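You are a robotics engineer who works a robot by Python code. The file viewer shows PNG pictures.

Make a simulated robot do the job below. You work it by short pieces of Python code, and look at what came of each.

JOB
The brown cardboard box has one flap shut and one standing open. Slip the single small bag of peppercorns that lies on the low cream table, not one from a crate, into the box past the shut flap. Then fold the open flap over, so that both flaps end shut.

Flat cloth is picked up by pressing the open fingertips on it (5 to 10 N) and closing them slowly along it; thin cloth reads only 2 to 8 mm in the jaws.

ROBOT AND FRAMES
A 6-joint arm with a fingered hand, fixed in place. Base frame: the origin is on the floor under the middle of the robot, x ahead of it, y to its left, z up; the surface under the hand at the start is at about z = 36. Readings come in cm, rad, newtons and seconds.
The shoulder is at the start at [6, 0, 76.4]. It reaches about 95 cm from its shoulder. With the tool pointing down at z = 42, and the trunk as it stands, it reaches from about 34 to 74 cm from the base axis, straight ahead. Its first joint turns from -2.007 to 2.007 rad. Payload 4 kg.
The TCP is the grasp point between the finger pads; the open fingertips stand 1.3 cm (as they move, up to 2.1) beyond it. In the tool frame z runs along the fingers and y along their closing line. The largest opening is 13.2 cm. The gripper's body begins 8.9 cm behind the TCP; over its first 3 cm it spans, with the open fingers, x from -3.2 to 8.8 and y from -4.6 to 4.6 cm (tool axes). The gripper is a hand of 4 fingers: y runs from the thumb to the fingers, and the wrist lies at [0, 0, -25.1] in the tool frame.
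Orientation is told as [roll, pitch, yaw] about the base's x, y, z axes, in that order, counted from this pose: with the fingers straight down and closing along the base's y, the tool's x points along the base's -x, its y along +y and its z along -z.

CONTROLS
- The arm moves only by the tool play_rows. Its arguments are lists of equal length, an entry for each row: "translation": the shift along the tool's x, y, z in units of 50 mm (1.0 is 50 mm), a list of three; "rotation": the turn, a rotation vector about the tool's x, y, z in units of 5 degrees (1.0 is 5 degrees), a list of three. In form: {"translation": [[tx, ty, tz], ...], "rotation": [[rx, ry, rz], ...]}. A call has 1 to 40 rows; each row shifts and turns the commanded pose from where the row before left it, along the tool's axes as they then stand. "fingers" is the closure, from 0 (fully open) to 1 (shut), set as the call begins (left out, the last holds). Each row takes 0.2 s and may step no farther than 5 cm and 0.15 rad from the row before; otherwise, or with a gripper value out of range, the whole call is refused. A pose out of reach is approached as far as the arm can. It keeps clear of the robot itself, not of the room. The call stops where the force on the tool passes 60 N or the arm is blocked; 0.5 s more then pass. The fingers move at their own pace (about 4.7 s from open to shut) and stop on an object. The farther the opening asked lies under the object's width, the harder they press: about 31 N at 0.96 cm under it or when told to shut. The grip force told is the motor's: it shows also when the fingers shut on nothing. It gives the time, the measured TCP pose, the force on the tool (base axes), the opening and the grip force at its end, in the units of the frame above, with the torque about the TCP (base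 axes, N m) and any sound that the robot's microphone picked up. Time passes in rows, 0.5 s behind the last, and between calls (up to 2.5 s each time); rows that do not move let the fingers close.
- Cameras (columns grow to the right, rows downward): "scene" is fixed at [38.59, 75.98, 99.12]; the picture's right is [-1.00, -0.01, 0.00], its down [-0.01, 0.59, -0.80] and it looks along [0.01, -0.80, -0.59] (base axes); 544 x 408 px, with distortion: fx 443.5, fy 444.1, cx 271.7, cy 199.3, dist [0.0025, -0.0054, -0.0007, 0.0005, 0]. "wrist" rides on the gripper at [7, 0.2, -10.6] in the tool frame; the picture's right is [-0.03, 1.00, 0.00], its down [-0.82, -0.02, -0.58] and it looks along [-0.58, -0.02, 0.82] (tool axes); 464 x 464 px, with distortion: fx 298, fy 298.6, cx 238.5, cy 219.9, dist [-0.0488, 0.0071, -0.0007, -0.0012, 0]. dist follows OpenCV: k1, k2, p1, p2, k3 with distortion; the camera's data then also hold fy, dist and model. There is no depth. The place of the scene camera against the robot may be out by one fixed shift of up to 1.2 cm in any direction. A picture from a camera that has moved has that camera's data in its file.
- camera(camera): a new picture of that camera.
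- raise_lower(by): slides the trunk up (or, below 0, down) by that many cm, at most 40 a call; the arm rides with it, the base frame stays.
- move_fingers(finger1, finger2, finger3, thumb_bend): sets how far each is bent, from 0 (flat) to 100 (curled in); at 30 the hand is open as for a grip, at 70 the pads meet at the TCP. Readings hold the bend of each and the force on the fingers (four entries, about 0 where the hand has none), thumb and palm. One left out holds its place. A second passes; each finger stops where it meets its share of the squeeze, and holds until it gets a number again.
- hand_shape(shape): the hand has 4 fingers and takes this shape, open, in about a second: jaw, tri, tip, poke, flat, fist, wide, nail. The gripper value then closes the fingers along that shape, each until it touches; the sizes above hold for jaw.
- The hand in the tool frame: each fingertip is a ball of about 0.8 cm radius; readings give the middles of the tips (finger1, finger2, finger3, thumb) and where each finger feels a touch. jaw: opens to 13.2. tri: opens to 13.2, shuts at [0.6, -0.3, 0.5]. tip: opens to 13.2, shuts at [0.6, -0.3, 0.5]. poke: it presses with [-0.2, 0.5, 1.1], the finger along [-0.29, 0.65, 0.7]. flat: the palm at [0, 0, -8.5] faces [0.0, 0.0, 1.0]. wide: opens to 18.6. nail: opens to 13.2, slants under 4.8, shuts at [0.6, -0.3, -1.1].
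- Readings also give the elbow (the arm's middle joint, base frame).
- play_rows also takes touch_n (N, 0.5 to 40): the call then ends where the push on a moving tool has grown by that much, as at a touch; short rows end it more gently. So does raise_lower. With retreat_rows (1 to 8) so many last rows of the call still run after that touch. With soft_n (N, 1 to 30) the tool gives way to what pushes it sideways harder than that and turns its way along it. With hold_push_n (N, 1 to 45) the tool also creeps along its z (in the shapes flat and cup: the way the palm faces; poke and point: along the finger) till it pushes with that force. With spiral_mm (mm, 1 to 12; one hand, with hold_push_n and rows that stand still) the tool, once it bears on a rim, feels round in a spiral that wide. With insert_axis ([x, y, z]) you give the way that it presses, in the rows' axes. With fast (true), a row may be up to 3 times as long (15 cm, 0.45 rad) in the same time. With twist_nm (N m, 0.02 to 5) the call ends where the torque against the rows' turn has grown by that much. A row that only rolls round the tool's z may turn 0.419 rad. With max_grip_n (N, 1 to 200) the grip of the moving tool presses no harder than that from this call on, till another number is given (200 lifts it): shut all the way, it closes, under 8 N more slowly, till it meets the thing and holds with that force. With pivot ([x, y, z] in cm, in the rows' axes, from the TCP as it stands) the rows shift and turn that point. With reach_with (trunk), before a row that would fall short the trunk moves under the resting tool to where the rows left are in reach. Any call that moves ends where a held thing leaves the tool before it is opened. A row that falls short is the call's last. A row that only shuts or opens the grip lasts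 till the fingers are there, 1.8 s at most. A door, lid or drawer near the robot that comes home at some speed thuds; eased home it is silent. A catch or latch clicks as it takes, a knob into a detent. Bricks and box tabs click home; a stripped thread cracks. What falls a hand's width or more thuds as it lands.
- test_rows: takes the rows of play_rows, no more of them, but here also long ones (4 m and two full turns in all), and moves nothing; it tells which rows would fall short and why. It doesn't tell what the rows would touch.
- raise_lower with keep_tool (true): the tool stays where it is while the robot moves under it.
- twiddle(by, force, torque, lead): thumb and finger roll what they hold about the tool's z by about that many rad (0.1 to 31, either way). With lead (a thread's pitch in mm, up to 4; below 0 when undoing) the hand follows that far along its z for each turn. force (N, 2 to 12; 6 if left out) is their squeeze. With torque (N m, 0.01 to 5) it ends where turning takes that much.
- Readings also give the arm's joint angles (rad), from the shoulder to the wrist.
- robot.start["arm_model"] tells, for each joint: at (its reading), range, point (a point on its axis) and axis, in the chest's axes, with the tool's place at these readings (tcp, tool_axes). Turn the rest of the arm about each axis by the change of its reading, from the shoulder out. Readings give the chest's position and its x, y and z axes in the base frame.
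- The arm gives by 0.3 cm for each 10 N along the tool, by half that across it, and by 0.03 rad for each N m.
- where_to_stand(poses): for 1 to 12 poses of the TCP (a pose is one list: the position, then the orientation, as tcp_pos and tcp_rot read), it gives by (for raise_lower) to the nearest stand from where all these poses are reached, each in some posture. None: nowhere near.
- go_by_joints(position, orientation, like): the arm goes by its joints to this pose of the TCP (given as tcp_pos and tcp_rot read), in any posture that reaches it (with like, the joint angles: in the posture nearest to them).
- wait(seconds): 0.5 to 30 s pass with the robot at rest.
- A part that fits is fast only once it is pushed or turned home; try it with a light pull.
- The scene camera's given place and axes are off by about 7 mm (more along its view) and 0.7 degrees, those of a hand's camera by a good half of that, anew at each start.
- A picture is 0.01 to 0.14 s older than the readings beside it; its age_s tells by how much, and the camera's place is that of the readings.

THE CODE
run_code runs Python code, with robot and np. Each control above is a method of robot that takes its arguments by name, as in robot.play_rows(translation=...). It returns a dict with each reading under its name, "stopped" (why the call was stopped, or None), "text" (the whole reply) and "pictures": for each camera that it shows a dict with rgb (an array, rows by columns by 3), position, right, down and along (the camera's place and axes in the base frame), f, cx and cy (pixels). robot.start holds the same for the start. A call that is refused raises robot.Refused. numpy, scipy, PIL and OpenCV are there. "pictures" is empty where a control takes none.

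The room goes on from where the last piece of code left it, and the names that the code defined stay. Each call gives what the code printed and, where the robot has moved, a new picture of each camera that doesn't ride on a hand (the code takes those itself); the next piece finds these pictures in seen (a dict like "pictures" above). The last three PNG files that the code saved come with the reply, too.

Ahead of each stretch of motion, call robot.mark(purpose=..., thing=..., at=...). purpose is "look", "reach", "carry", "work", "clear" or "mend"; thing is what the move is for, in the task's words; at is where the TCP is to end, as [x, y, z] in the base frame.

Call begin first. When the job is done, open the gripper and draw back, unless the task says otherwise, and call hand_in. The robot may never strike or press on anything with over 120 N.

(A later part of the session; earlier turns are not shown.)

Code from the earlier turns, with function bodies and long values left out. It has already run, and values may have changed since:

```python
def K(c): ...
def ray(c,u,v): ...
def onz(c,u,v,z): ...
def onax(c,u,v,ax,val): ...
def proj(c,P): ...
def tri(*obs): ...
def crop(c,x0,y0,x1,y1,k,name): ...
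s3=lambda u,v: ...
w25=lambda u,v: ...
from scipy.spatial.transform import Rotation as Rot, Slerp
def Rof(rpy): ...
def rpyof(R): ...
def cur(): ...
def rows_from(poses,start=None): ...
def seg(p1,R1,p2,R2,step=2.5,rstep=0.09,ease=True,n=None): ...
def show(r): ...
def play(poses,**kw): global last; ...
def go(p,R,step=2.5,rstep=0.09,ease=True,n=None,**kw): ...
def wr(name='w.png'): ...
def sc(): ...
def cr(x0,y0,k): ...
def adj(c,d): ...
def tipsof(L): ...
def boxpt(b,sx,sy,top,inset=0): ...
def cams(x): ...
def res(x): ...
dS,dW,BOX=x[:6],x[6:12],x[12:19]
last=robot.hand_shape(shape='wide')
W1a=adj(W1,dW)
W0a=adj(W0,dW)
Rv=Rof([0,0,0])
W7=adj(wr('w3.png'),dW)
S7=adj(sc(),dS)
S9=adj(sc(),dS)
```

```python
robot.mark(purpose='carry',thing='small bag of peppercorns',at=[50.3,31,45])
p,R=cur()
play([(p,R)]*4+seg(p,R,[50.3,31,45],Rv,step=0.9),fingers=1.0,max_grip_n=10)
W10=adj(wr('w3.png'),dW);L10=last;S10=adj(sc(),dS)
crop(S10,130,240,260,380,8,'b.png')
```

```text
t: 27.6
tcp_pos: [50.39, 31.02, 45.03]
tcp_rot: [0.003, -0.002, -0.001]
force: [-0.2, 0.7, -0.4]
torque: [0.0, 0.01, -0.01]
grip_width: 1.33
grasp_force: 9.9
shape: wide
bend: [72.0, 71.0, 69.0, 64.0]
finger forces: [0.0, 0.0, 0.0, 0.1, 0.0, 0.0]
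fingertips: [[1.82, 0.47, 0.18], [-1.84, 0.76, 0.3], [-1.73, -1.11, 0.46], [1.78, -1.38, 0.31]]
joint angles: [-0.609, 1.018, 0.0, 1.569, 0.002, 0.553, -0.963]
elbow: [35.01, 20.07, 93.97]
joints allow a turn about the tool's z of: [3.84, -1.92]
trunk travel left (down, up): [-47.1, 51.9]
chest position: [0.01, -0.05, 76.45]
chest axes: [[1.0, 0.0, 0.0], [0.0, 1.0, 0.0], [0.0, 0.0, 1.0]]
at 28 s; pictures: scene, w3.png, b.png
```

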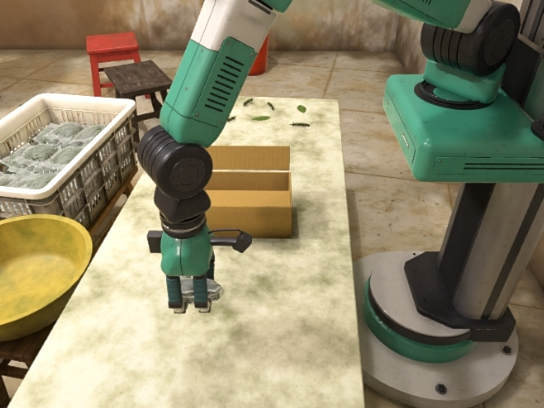

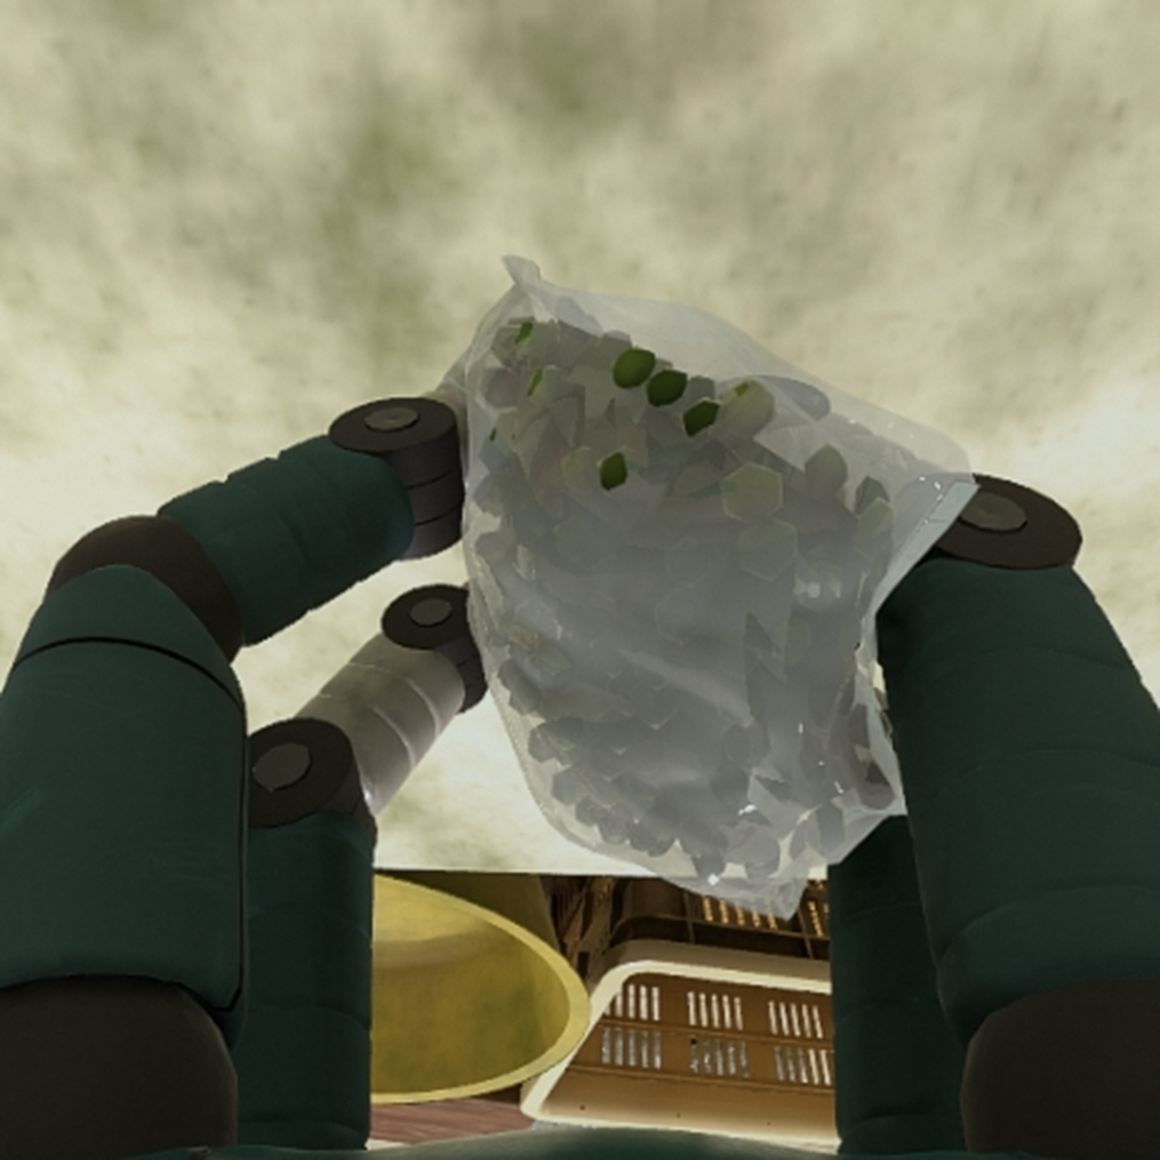

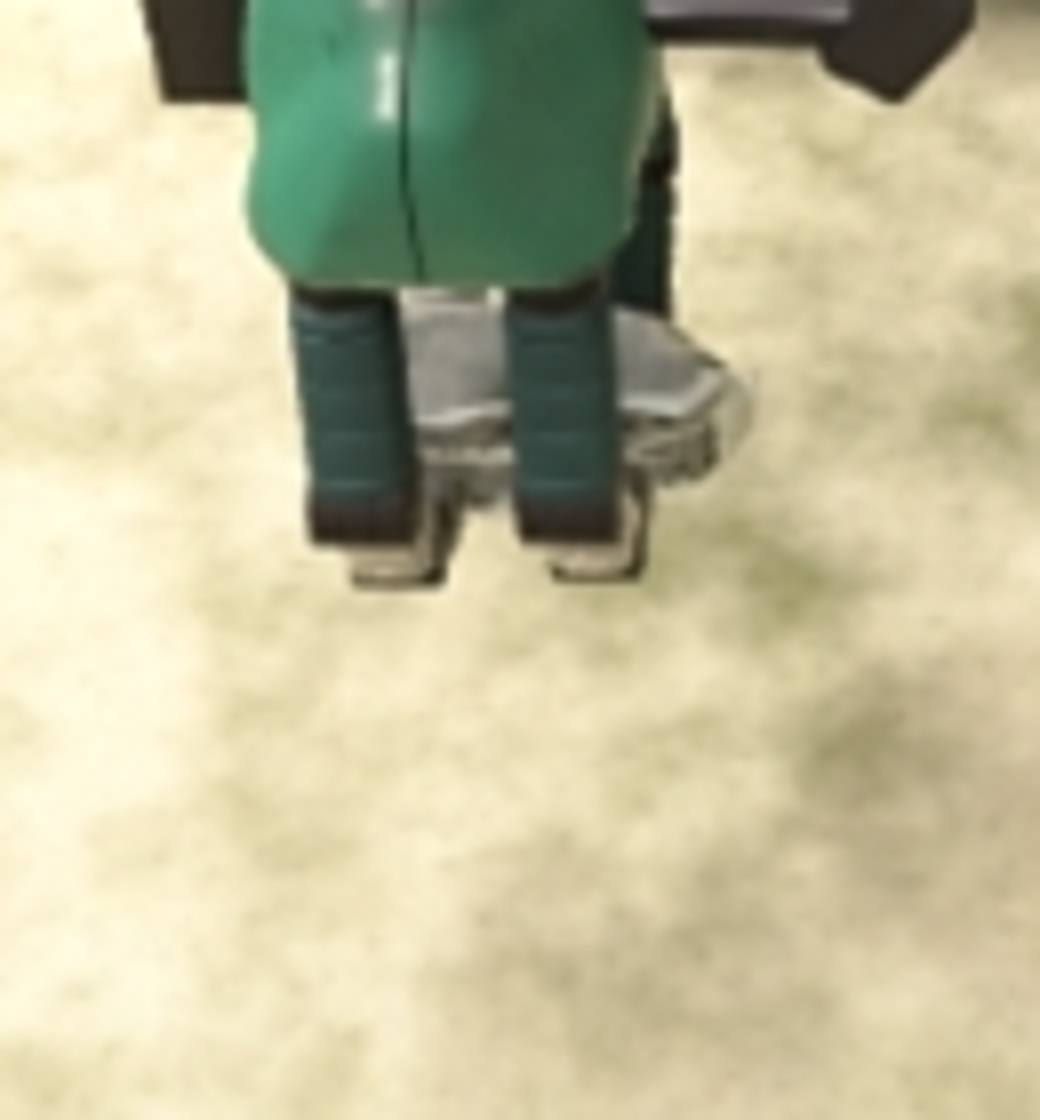

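```python
def totool(P,L): return Rof(L['tcp_rot']).T@(np.array(P)-np.array(L['tcp_pos']))
c=cr(130,240,8)
for n,a,b in [('corner',(975,485),(683,412)),('tip',(507,257),(757,372)),('green',(634,368),(716,364))]:
    P,e=tri((W10,*w25(*a)),(S10,*c(*b)));print(n,totool(P,L10),e)
for uv in [(792,917),(560,835),(690,885)]:
    print(uv,[totool(onz(W10,*w25(*uv),45.03+h),L10) for h in (3,4,5,6)])
def Rb(tilt): # hand over the box, wrist leaning toward +y by tilt degrees
    return Rot.from_euler('x',-np.radians(tilt)).as_matrix()@Rof([0,0,-np.pi/2+BOX[2]])
print(Rb(20))
def bez(P,R1,R2,n):
    P=[np.array(a,float) for a in P];rv=Rot.from_matrix(R1.T@R2).as_rotvec();out=[]
    for i in range(1,n+1):
        s=i/n;s=0.3*s+0.7*(3*s*s-2*s**3);Q=P
        while len(Q)>1: Q=[a*(1-s)+b*s for a,b in zip(Q,Q[1:])]
        out.append((Q[0],R1@Rot.from_rotvec(rv*s).as_matrix()))
    return out
p,R=cur()
path=bez([p,[50,26,56],[47.7,0,59],[47.7,-2.8,50.5]],R,Rb(0),22)
T,Q=rows_from(path+[([47.7,-3,44],Rb(20)),([47.7,-2.6,39],Rb(0))])
print(robot.test_rows(translation=T,rotation=Q)['text'])
for z in (44.6,44.8,45.0):
  print(z,'edge',onz(W1a,*w25(495,0),z),onz(W1a,*w25(536,559),z),'wall',onz(W1a,*w25(278,0),z),onz(W1a,*w25(391,557),z))
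  print(z,'edge',onz(W0a,*w25(884,0),z),onz(W0a,*w25(804,521),z),'wall',onz(W0a,*w25(705,0),z),onz(W0a,*w25(680,522),z))
```

```text
corner [ 3.8   2.96 -5.47] [0.05, 0.05]
tip [ 4.67 -0.83 -2.37] [0.15, 0.15]
green [ 4.08  0.41 -3.91] [0.12, 0.12]
(792, 917) [array([-6.99,  3.58, -2.98]), array([-5.11,  3.1 , -3.98]), array([-3.24,  2.63, -4.99]), array([-1.36,  2.16, -5.99])]
(560, 835) [array([-4.18, -0.67, -2.99]), array([-2.69, -0.56, -4.  ]), array([-1.2 , -0.45, -5.  ]), array([ 0.3 , -0.34, -6.  ])]
(690, 885) [array([-5.78,  1.57, -2.98]), array([-4.07,  1.38, -3.99]), array([-2.36,  1.18, -4.99]), array([-0.65,  0.98, -6.  ])]
[[ 0.01  1.    0.  ]
 [ 0.94 -0.01 -0.34]
 [-0.34  0.   -0.94]]
every row is in reach
fingertips at the last pose, as now bent (base frame): [[48.0, -0.9, 38.9], [48.3, -4.5, 38.8], [46.5, -4.5, 38.6], [46.1, -0.9, 38.7]]
44.6 edge [38.04  1.04 44.6 ] [60.47  0.93 44.6 ] wall [37.81 -6.07 44.6 ] [60.21 -6.21 44.6 ]
44.6 edge [35.93  1.06 44.6 ] [60.5   1.09 44.6 ] wall [35.9  -6.06 44.6 ] [60.4  -6.07 44.6 ]
44.8 edge [38.05  1.06 44.8 ] [60.33  0.95 44.8 ] wall [37.82 -6.   44.8 ] [60.07 -6.13 44.8 ]
44.8 edge [35.94  0.99 44.8 ] [60.36  1.03 44.8 ] wall [35.91 -6.09 44.8 ] [60.27 -6.1  44.8 ]
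45.0 edge [38.05  1.08 45.  ] [60.18  0.97 45.  ] wall [37.83 -5.93 45.  ] [59.93 -6.06 45.  ]
45.0 edge [35.95  0.93 45.  ] [60.23  0.96 45.  ] wall [35.91 -6.11 45.  ] [60.14 -6.12 45.  ]
at 30 s; pictures: scene
```

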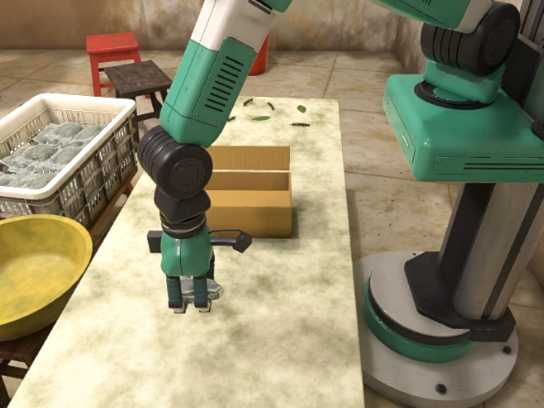

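```python
robot.mark(purpose='carry',thing='small bag of peppercorns',at=[47.5,-2.6,38.6])
p,R=cur()
play(bez([p,[50,26,56],[47.5,-3,60],[47.5,-2.85,47.8]],R,Rb(0),23))
W11=adj(wr('w3.png'),dW);L11=last;S11=adj(sc(),dS)
crop(S11,150,100,310,250,7,'b.png')
```

```text
t: 34.8
tcp_pos: [47.41, -2.94, 47.91]
tcp_rot: [-0.003, 0.001, -1.576]
force: [-0.3, 0.0, -0.6]
torque: [-0.01, 0.03, -0.01]
grip_width: 1.1
grasp_force: 10.6
shape: wide
bend: [73.0, 72.0, 68.0, 65.0]
finger forces: [0.0, 0.0, 0.1, 0.0, 0.0, 0.0]
fingertips: [[1.79, 0.41, 0.21], [-1.76, 0.59, 0.31], [-1.74, -1.08, 0.57], [1.79, -1.47, 0.41]]
joint angles: [0.072, 0.792, 0.0, 2.094, 0.009, 0.257, -0.077]
elbow: [36.56, -2.21, 101.1]
joints allow a turn about the tool's z of: [2.967, -2.967]
trunk travel left (down, up): [-47.1, 51.9]
chest position: [0.02, -0.05, 76.45]
chest axes: [[1.0, 0.0, -0.0001], [0.0, 1.0, 0.0], [0.0001, 0.0, 1.0]]
at 35 s; pictures: scene, w3.png, b.png
```

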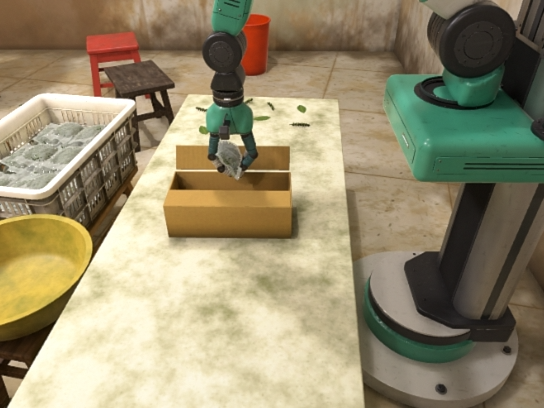

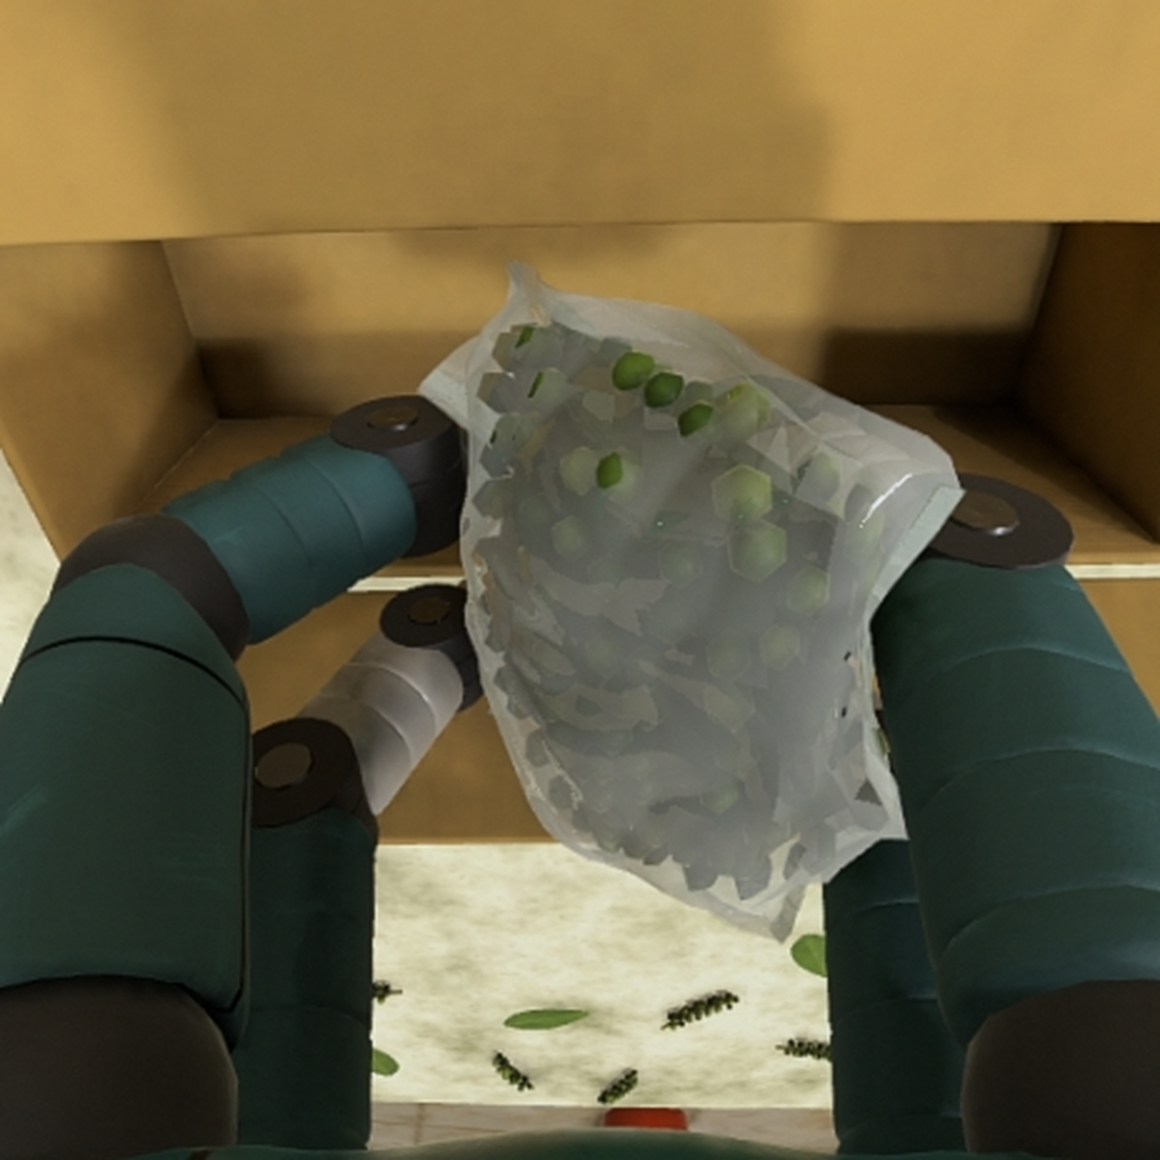

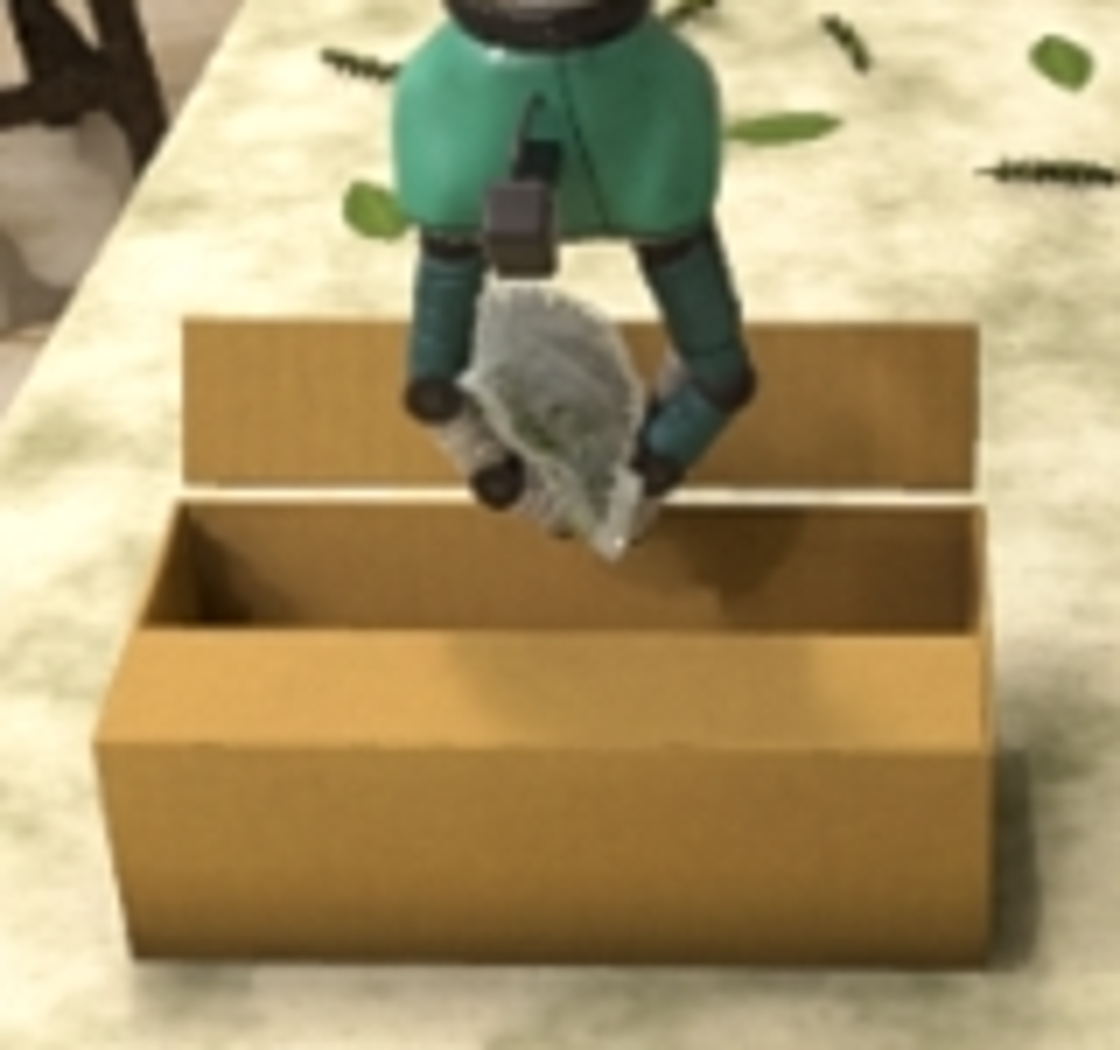

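```python
for z in (44.4,44.6,44.8,45.0):
    print(z,'edge',onz(W11,*w25(100,241),z),onz(W11,*w25(1100,222),z),'wall in',onz(W11,*w25(400,563),z),onz(W11,*w25(1110,555),z),'out',onz(W11,*w25(400,576),z))
for z in (49.0,49.3,49.6): print('tip',onz(W11,*w25(450,843),z),onz(W1a,*w25(190,300),z),onz(W0a,*w25(625,200),z))
for z in (36.2,36.4): print('floor',onz(W11,*w25(218,418),z),onz(W11,*w25(1010,405),z))
c=cr(150,100,7)
for n,a,b in [('corner',(963,490),(462,378)),('tip',(515,264),(614,556))]:
    P,e=tri((W11,*w25(*a)),(S11,*c(*b)));print(n,P,totool(P,L11),e)
```

```text
44.4 edge [38.55  1.15 44.4 ] [56.38  1.06 44.4 ] wall in [42.74 -6.05 44.4 ] [59.26 -6.26 44.4 ] out [42.67 -6.42 44.4 ]
44.6 edge [38.68  1.19 44.6 ] [56.25  1.1  44.6 ] wall in [42.8  -5.91 44.6 ] [59.09 -6.11 44.6 ] out [42.74 -6.27 44.6 ]
44.8 edge [38.81  1.23 44.8 ] [56.12  1.14 44.8 ] wall in [42.87 -5.76 44.8 ] [58.92 -5.97 44.8 ] out [42.81 -6.12 44.8 ]
45.0 edge [38.94  1.27 45.  ] [56.    1.18 45.  ] wall in [42.94 -5.62 45.  ] [58.75 -5.82 45.  ] out [42.88 -5.98 45.  ]
tip [ 44.06 -10.03  49.  ] [46.23 -9.66 49.  ] [42.48 -9.39 49.  ]
tip [44.17 -9.58 49.3 ] [46.15 -9.49 49.3 ] [42.42 -9.4  49.3 ]
tip [44.28 -9.13 49.6 ] [46.06 -9.33 49.6 ] [42.37 -9.41 49.6 ]
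floor [35.   -6.02 36.2 ] [60.64 -6.19 36.2 ]
floor [35.12 -5.93 36.4 ] [60.52 -6.1  36.4 ]
corner [49.99  1.16 53.68] [ 4.12  2.54 -5.78] [0.03, 0.03]
tip [46.12  1.24 47.66] [ 4.17 -1.31  0.26] [0.19, 0.19]
at 35 s; pictures: none, as the robot has not moved
```

```python
go([47.4,-2.88,41.5],Rb(0),step=0.5,ease=False,touch_n=3.5)
W12=adj(wr('w3.png'),dW);L12=last;S12=adj(sc(),dS)
crop(S12,150,100,310,250,7,'b.png')
```

```text
t: 37.5
tcp_pos: [47.42, -2.98, 43.65]
tcp_rot: [-0.003, 0.001, -1.574]
force: [0.1, -0.6, 1.3]
torque: [-0.05, 0.0, 0.0]
grip_width: 1.05
grasp_force: 9.7
shape: wide
bend: [73.0, 73.0, 66.0, 65.0]
finger forces: [0.0, 0.0, 0.0, 0.0, 0.1, 0.0]
fingertips: [[1.78, 0.33, 0.22], [-1.83, 0.38, 0.09], [-1.8, -1.3, 0.78], [1.79, -1.47, 0.41]]
joint angles: [0.072, 0.899, 0.0, 2.072, 0.007, 0.171, -0.075]
elbow: [38.65, -2.49, 97.84]
joints allow a turn about the tool's z of: [3.142, -2.967]
trunk travel left (down, up): [-47.1, 51.9]
chest position: [-0.0, -0.05, 76.44]
chest axes: [[1.0, 0.0, 0.0002], [0.0, 1.0, 0.0], [-0.0002, 0.0, 1.0]]
stopped in row 11: the force on the tool changed by as much as was asked; the commanded pose now lies on the row's line, as far along as the tool got
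at 38 s; pictures: scene, w3.png, b.png
```

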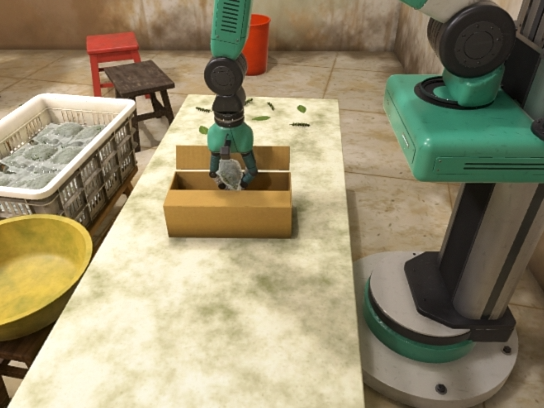

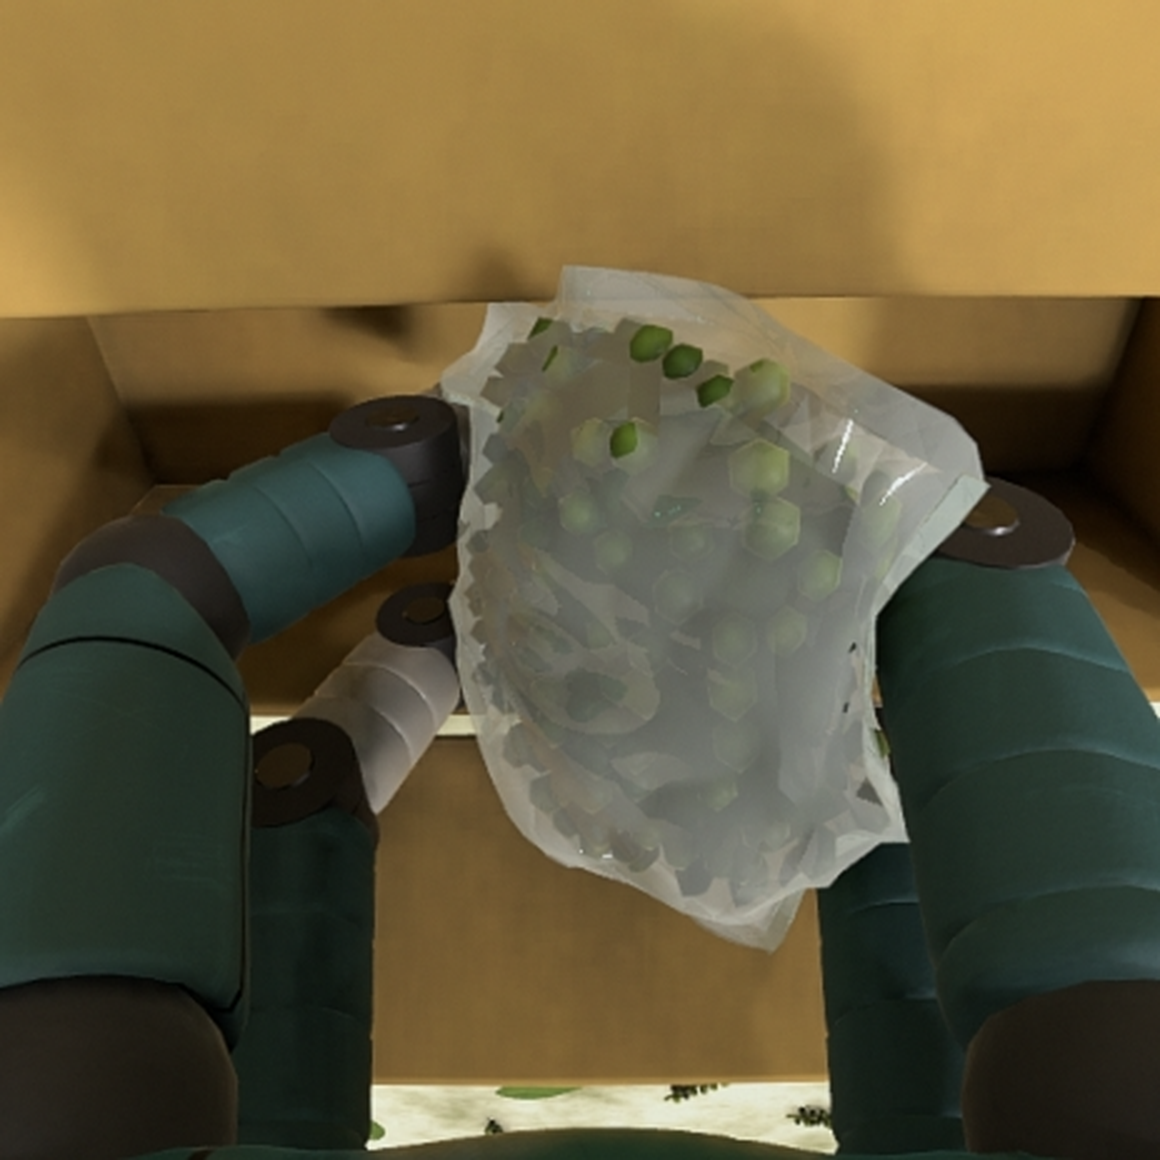

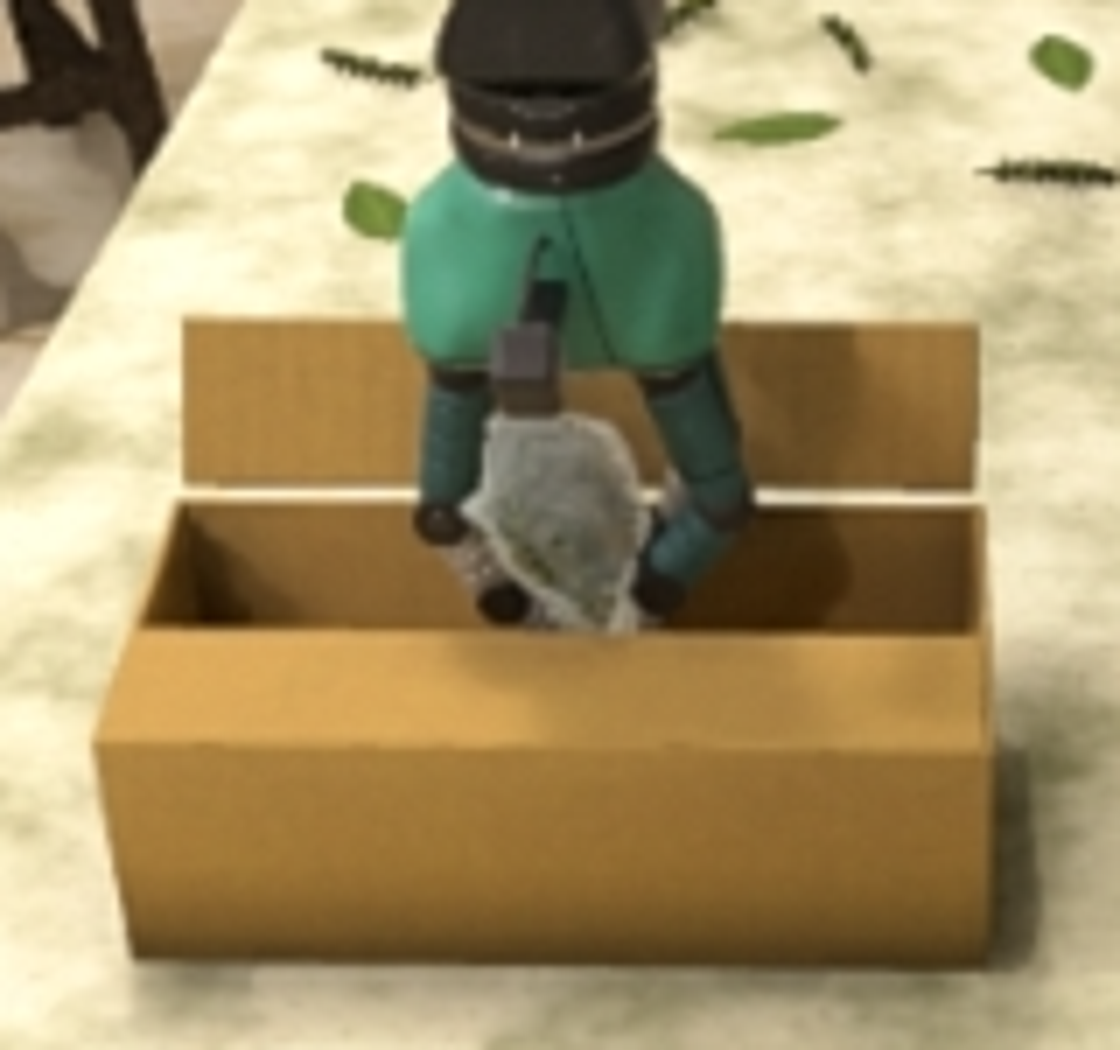

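```python
go([47.4,-3.0,38.6],Rb(0),step=0.35,ease=False,touch_n=6)
W13=adj(wr('w3.png'),dW);L13=last;S13=adj(sc(),dS)
crop(S13,150,100,310,250,7,'b.png')
```

```text
t: 43.5
tcp_pos: [47.41, -2.97, 38.54]
tcp_rot: [-0.002, 0.0, -1.584]
force: [-0.6, 0.5, 0.3]
torque: [-0.01, 0.0, 0.02]
grip_width: 0.97
grasp_force: 9.9
shape: wide
bend: [73.0, 73.0, 66.0, 65.0]
finger forces: [0.0, 0.1, 0.0, 0.1, 0.0, 0.0]
fingertips: [[1.78, 0.33, 0.22], [-1.88, 0.3, 0.21], [-1.8, -1.3, 0.78], [1.79, -1.47, 0.41]]
joint angles: [0.072, 1.03, 0.0, 2.028, 0.024, 0.086, -0.084]
elbow: [41.13, -2.53, 93.22]
joints allow a turn about the tool's z of: [3.142, -2.967]
trunk travel left (down, up): [-47.1, 51.9]
chest position: [0.01, -0.05, 76.44]
chest axes: [[1.0, 0.0, 0.0], [0.0, 1.0, 0.0], [0.0, 0.0, 1.0]]
at 44 s; pictures: scene, w3.png, b.png
```

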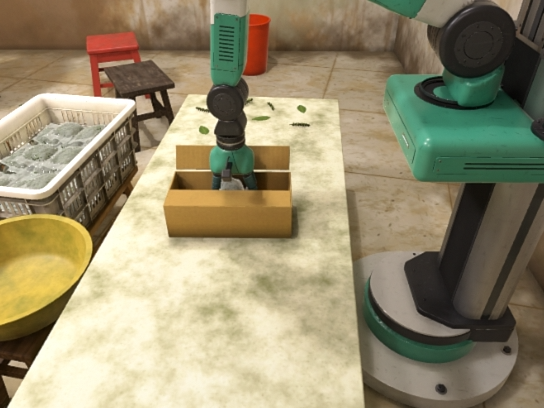

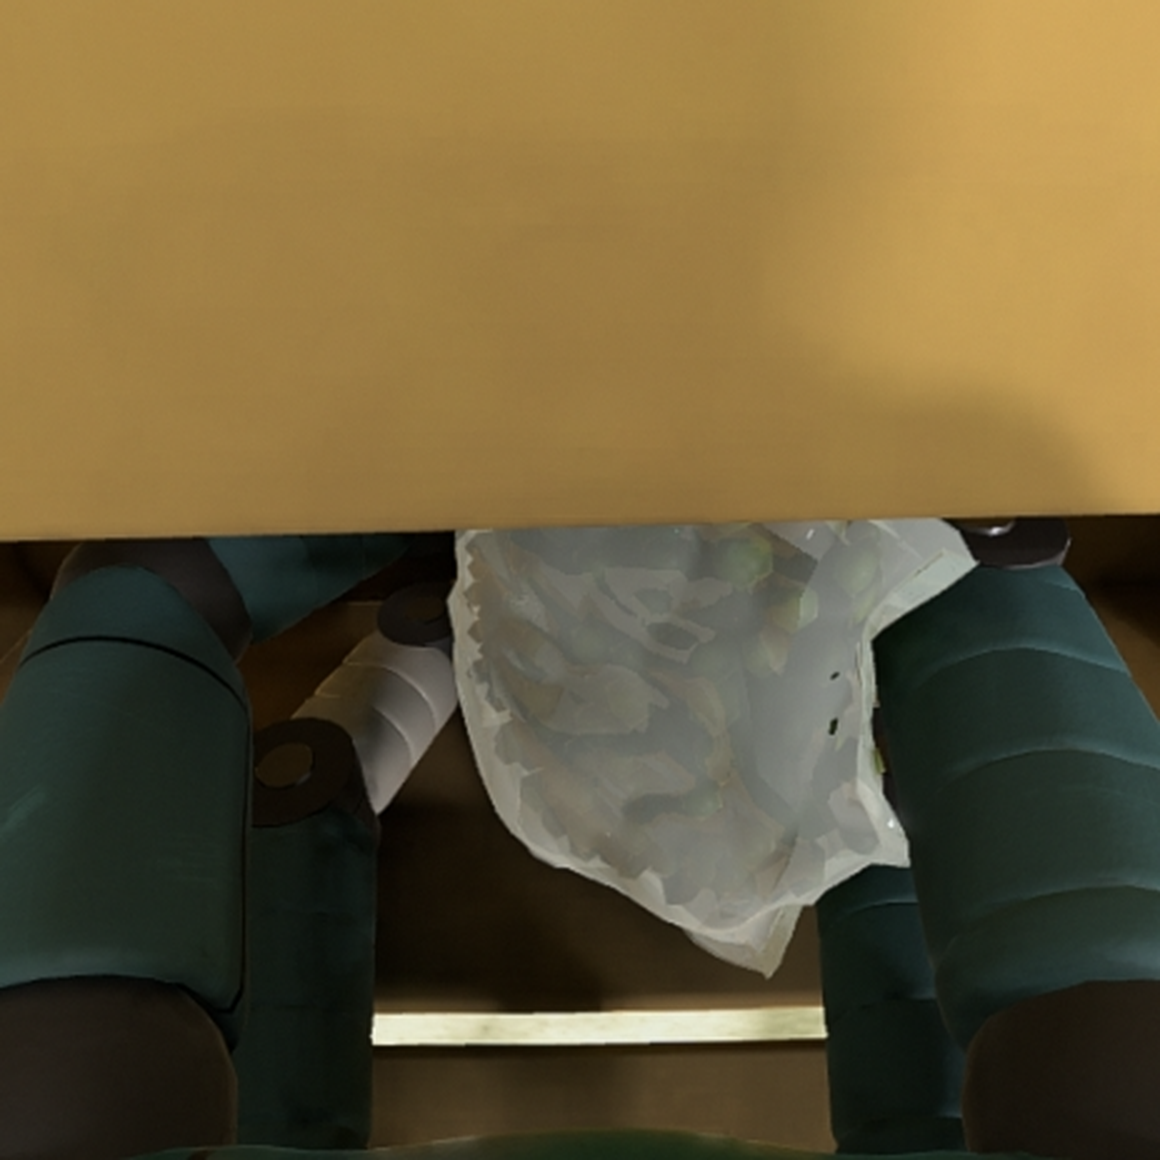

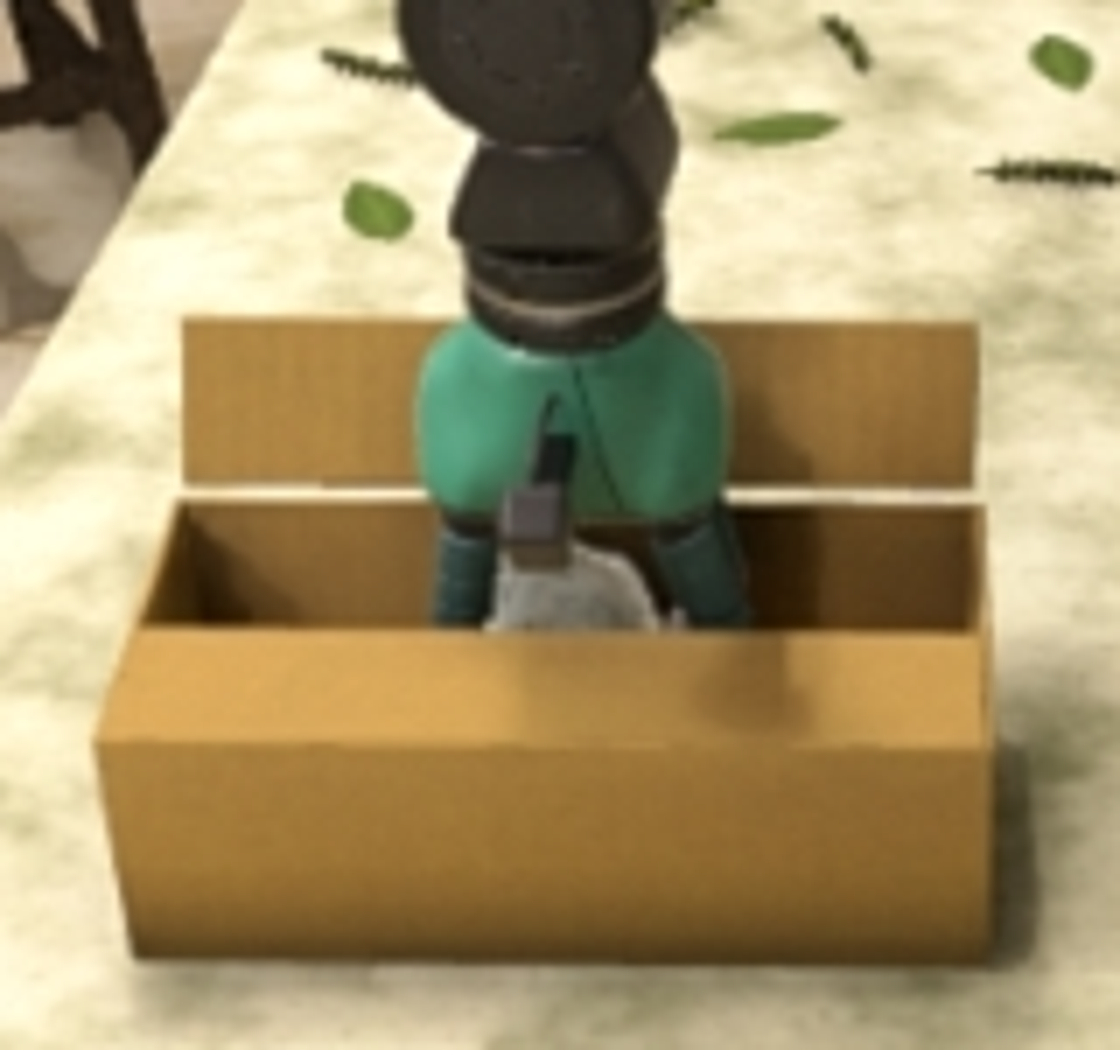

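```python
robot.mark(purpose='clear',thing='small bag of peppercorns',at=[47.4,-2.45,48])
play([([47.4,y,38.5],Rb(0)) for y in (-2.8,-2.6,-2.45)]+[([47.4,-2.45,38.5],Rb(0))]*15,fingers=0.2)
W14=adj(wr('w3.png'),dW);L14=last;S14=adj(sc(),dS)
crop(S14,150,100,310,250,7,'b.png')
```

```text
t: 47.9
tcp_pos: [47.41, -2.44, 38.5]
tcp_rot: [0.007, 0.001, -1.574]
force: [0.1, 0.6, 0.2]
mean force: [-0.05, 0.01, -0.03]
torque: [-0.02, 0.0, -0.04]
grip_width: 14.73
grasp_force: 0.1
shape: wide
bend: [23.0, 23.0, 22.0, 20.0]
finger forces: [0.0, 0.1, 0.0, 0.1, 0.0, 0.1]
fingertips: [[1.76, 8.15, 0.02], [-1.82, 8.22, 0.09], [-1.8, -8.26, 0.02], [1.8, -8.22, 0.0]]
joint angles: [0.059, 1.031, 0.0, 2.037, 0.037, 0.068, -0.093]
elbow: [41.48, -1.98, 93.14]
joints allow a turn about the tool's z of: [3.142, -2.967]
trunk travel left (down, up): [-47.1, 51.9]
chest position: [0.01, -0.05, 76.45]
chest axes: [[1.0, 0.0, 0.0], [0.0, 1.0, 0.0], [0.0, 0.0, 1.0]]
at 48 s; pictures: scene, w3.png, b.png
```

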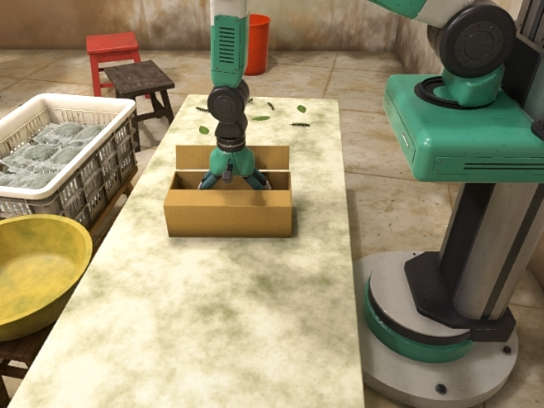

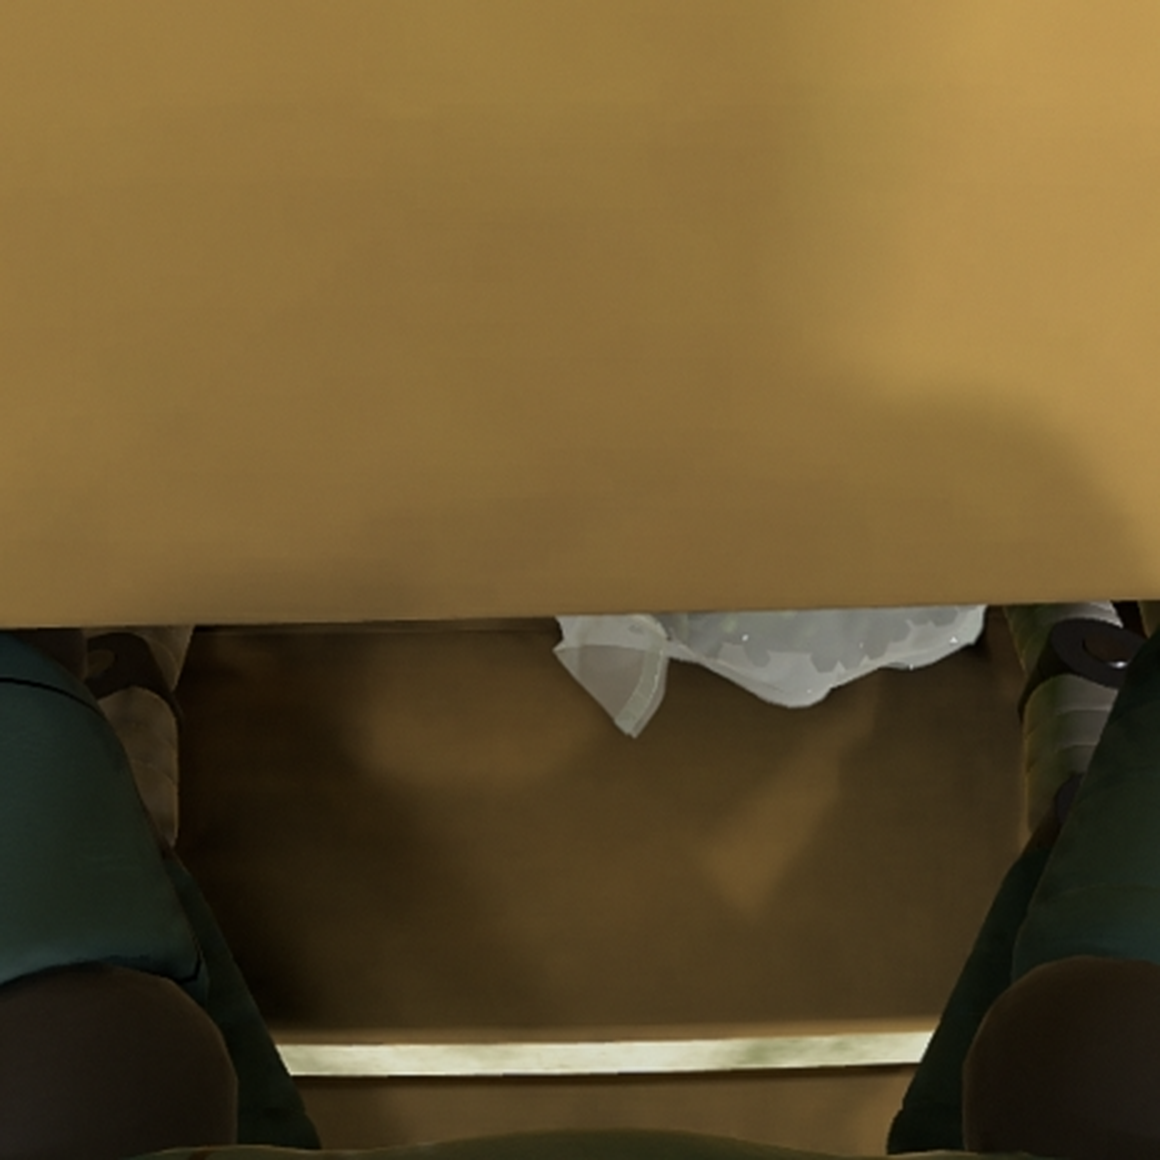

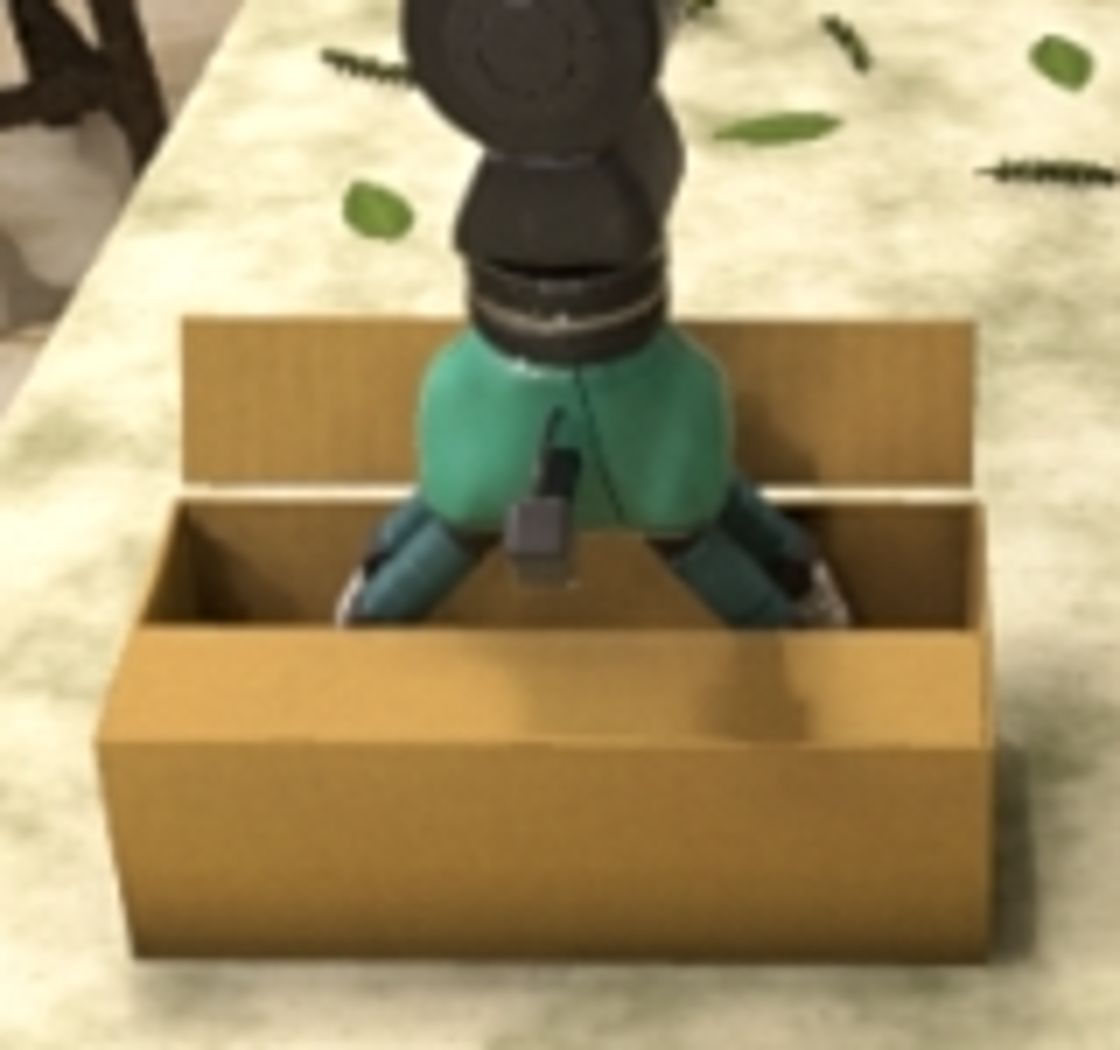

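```python
play(bez([cur()[0],[48.1,-2.45,40],[47.9,-2.45,45],[47.7,-2.5,49.5]],cur()[1],Rb(0),12))
W15=adj(wr('w3.png'),dW);L15=last;S15=adj(sc(),dS)
crop(S15,150,100,310,250,7,'b.png')
```

```text
t: 53.7
tcp_pos: [47.76, -2.5, 49.47]
tcp_rot: [-0.002, 0.002, -1.575]
force: [0.6, 0.0, 0.6]
torque: [0.0, 0.02, 0.03]
grip_width: 14.73
grasp_force: 0.0
shape: wide
bend: [23.0, 23.0, 22.0, 20.0]
finger forces: [0.0, 0.0, 0.0, 0.0, 0.0, 0.1]
fingertips: [[1.76, 8.15, 0.02], [-1.82, 8.22, 0.09], [-1.8, -8.26, 0.02], [1.8, -8.22, 0.0]]
joint angles: [0.059, 0.756, 0.0, 2.089, 0.007, 0.298, -0.063]
elbow: [35.26, -1.91, 102.51]
joints allow a turn about the tool's z of: [2.967, -2.967]
trunk travel left (down, up): [-47.1, 51.9]
chest position: [-0.0, -0.05, 76.45]
chest axes: [[1.0, 0.0, 0.0001], [0.0, 1.0, 0.0001], [-0.0001, -0.0001, 1.0]]
at 54 s; pictures: scene, w3.png, b.png
```

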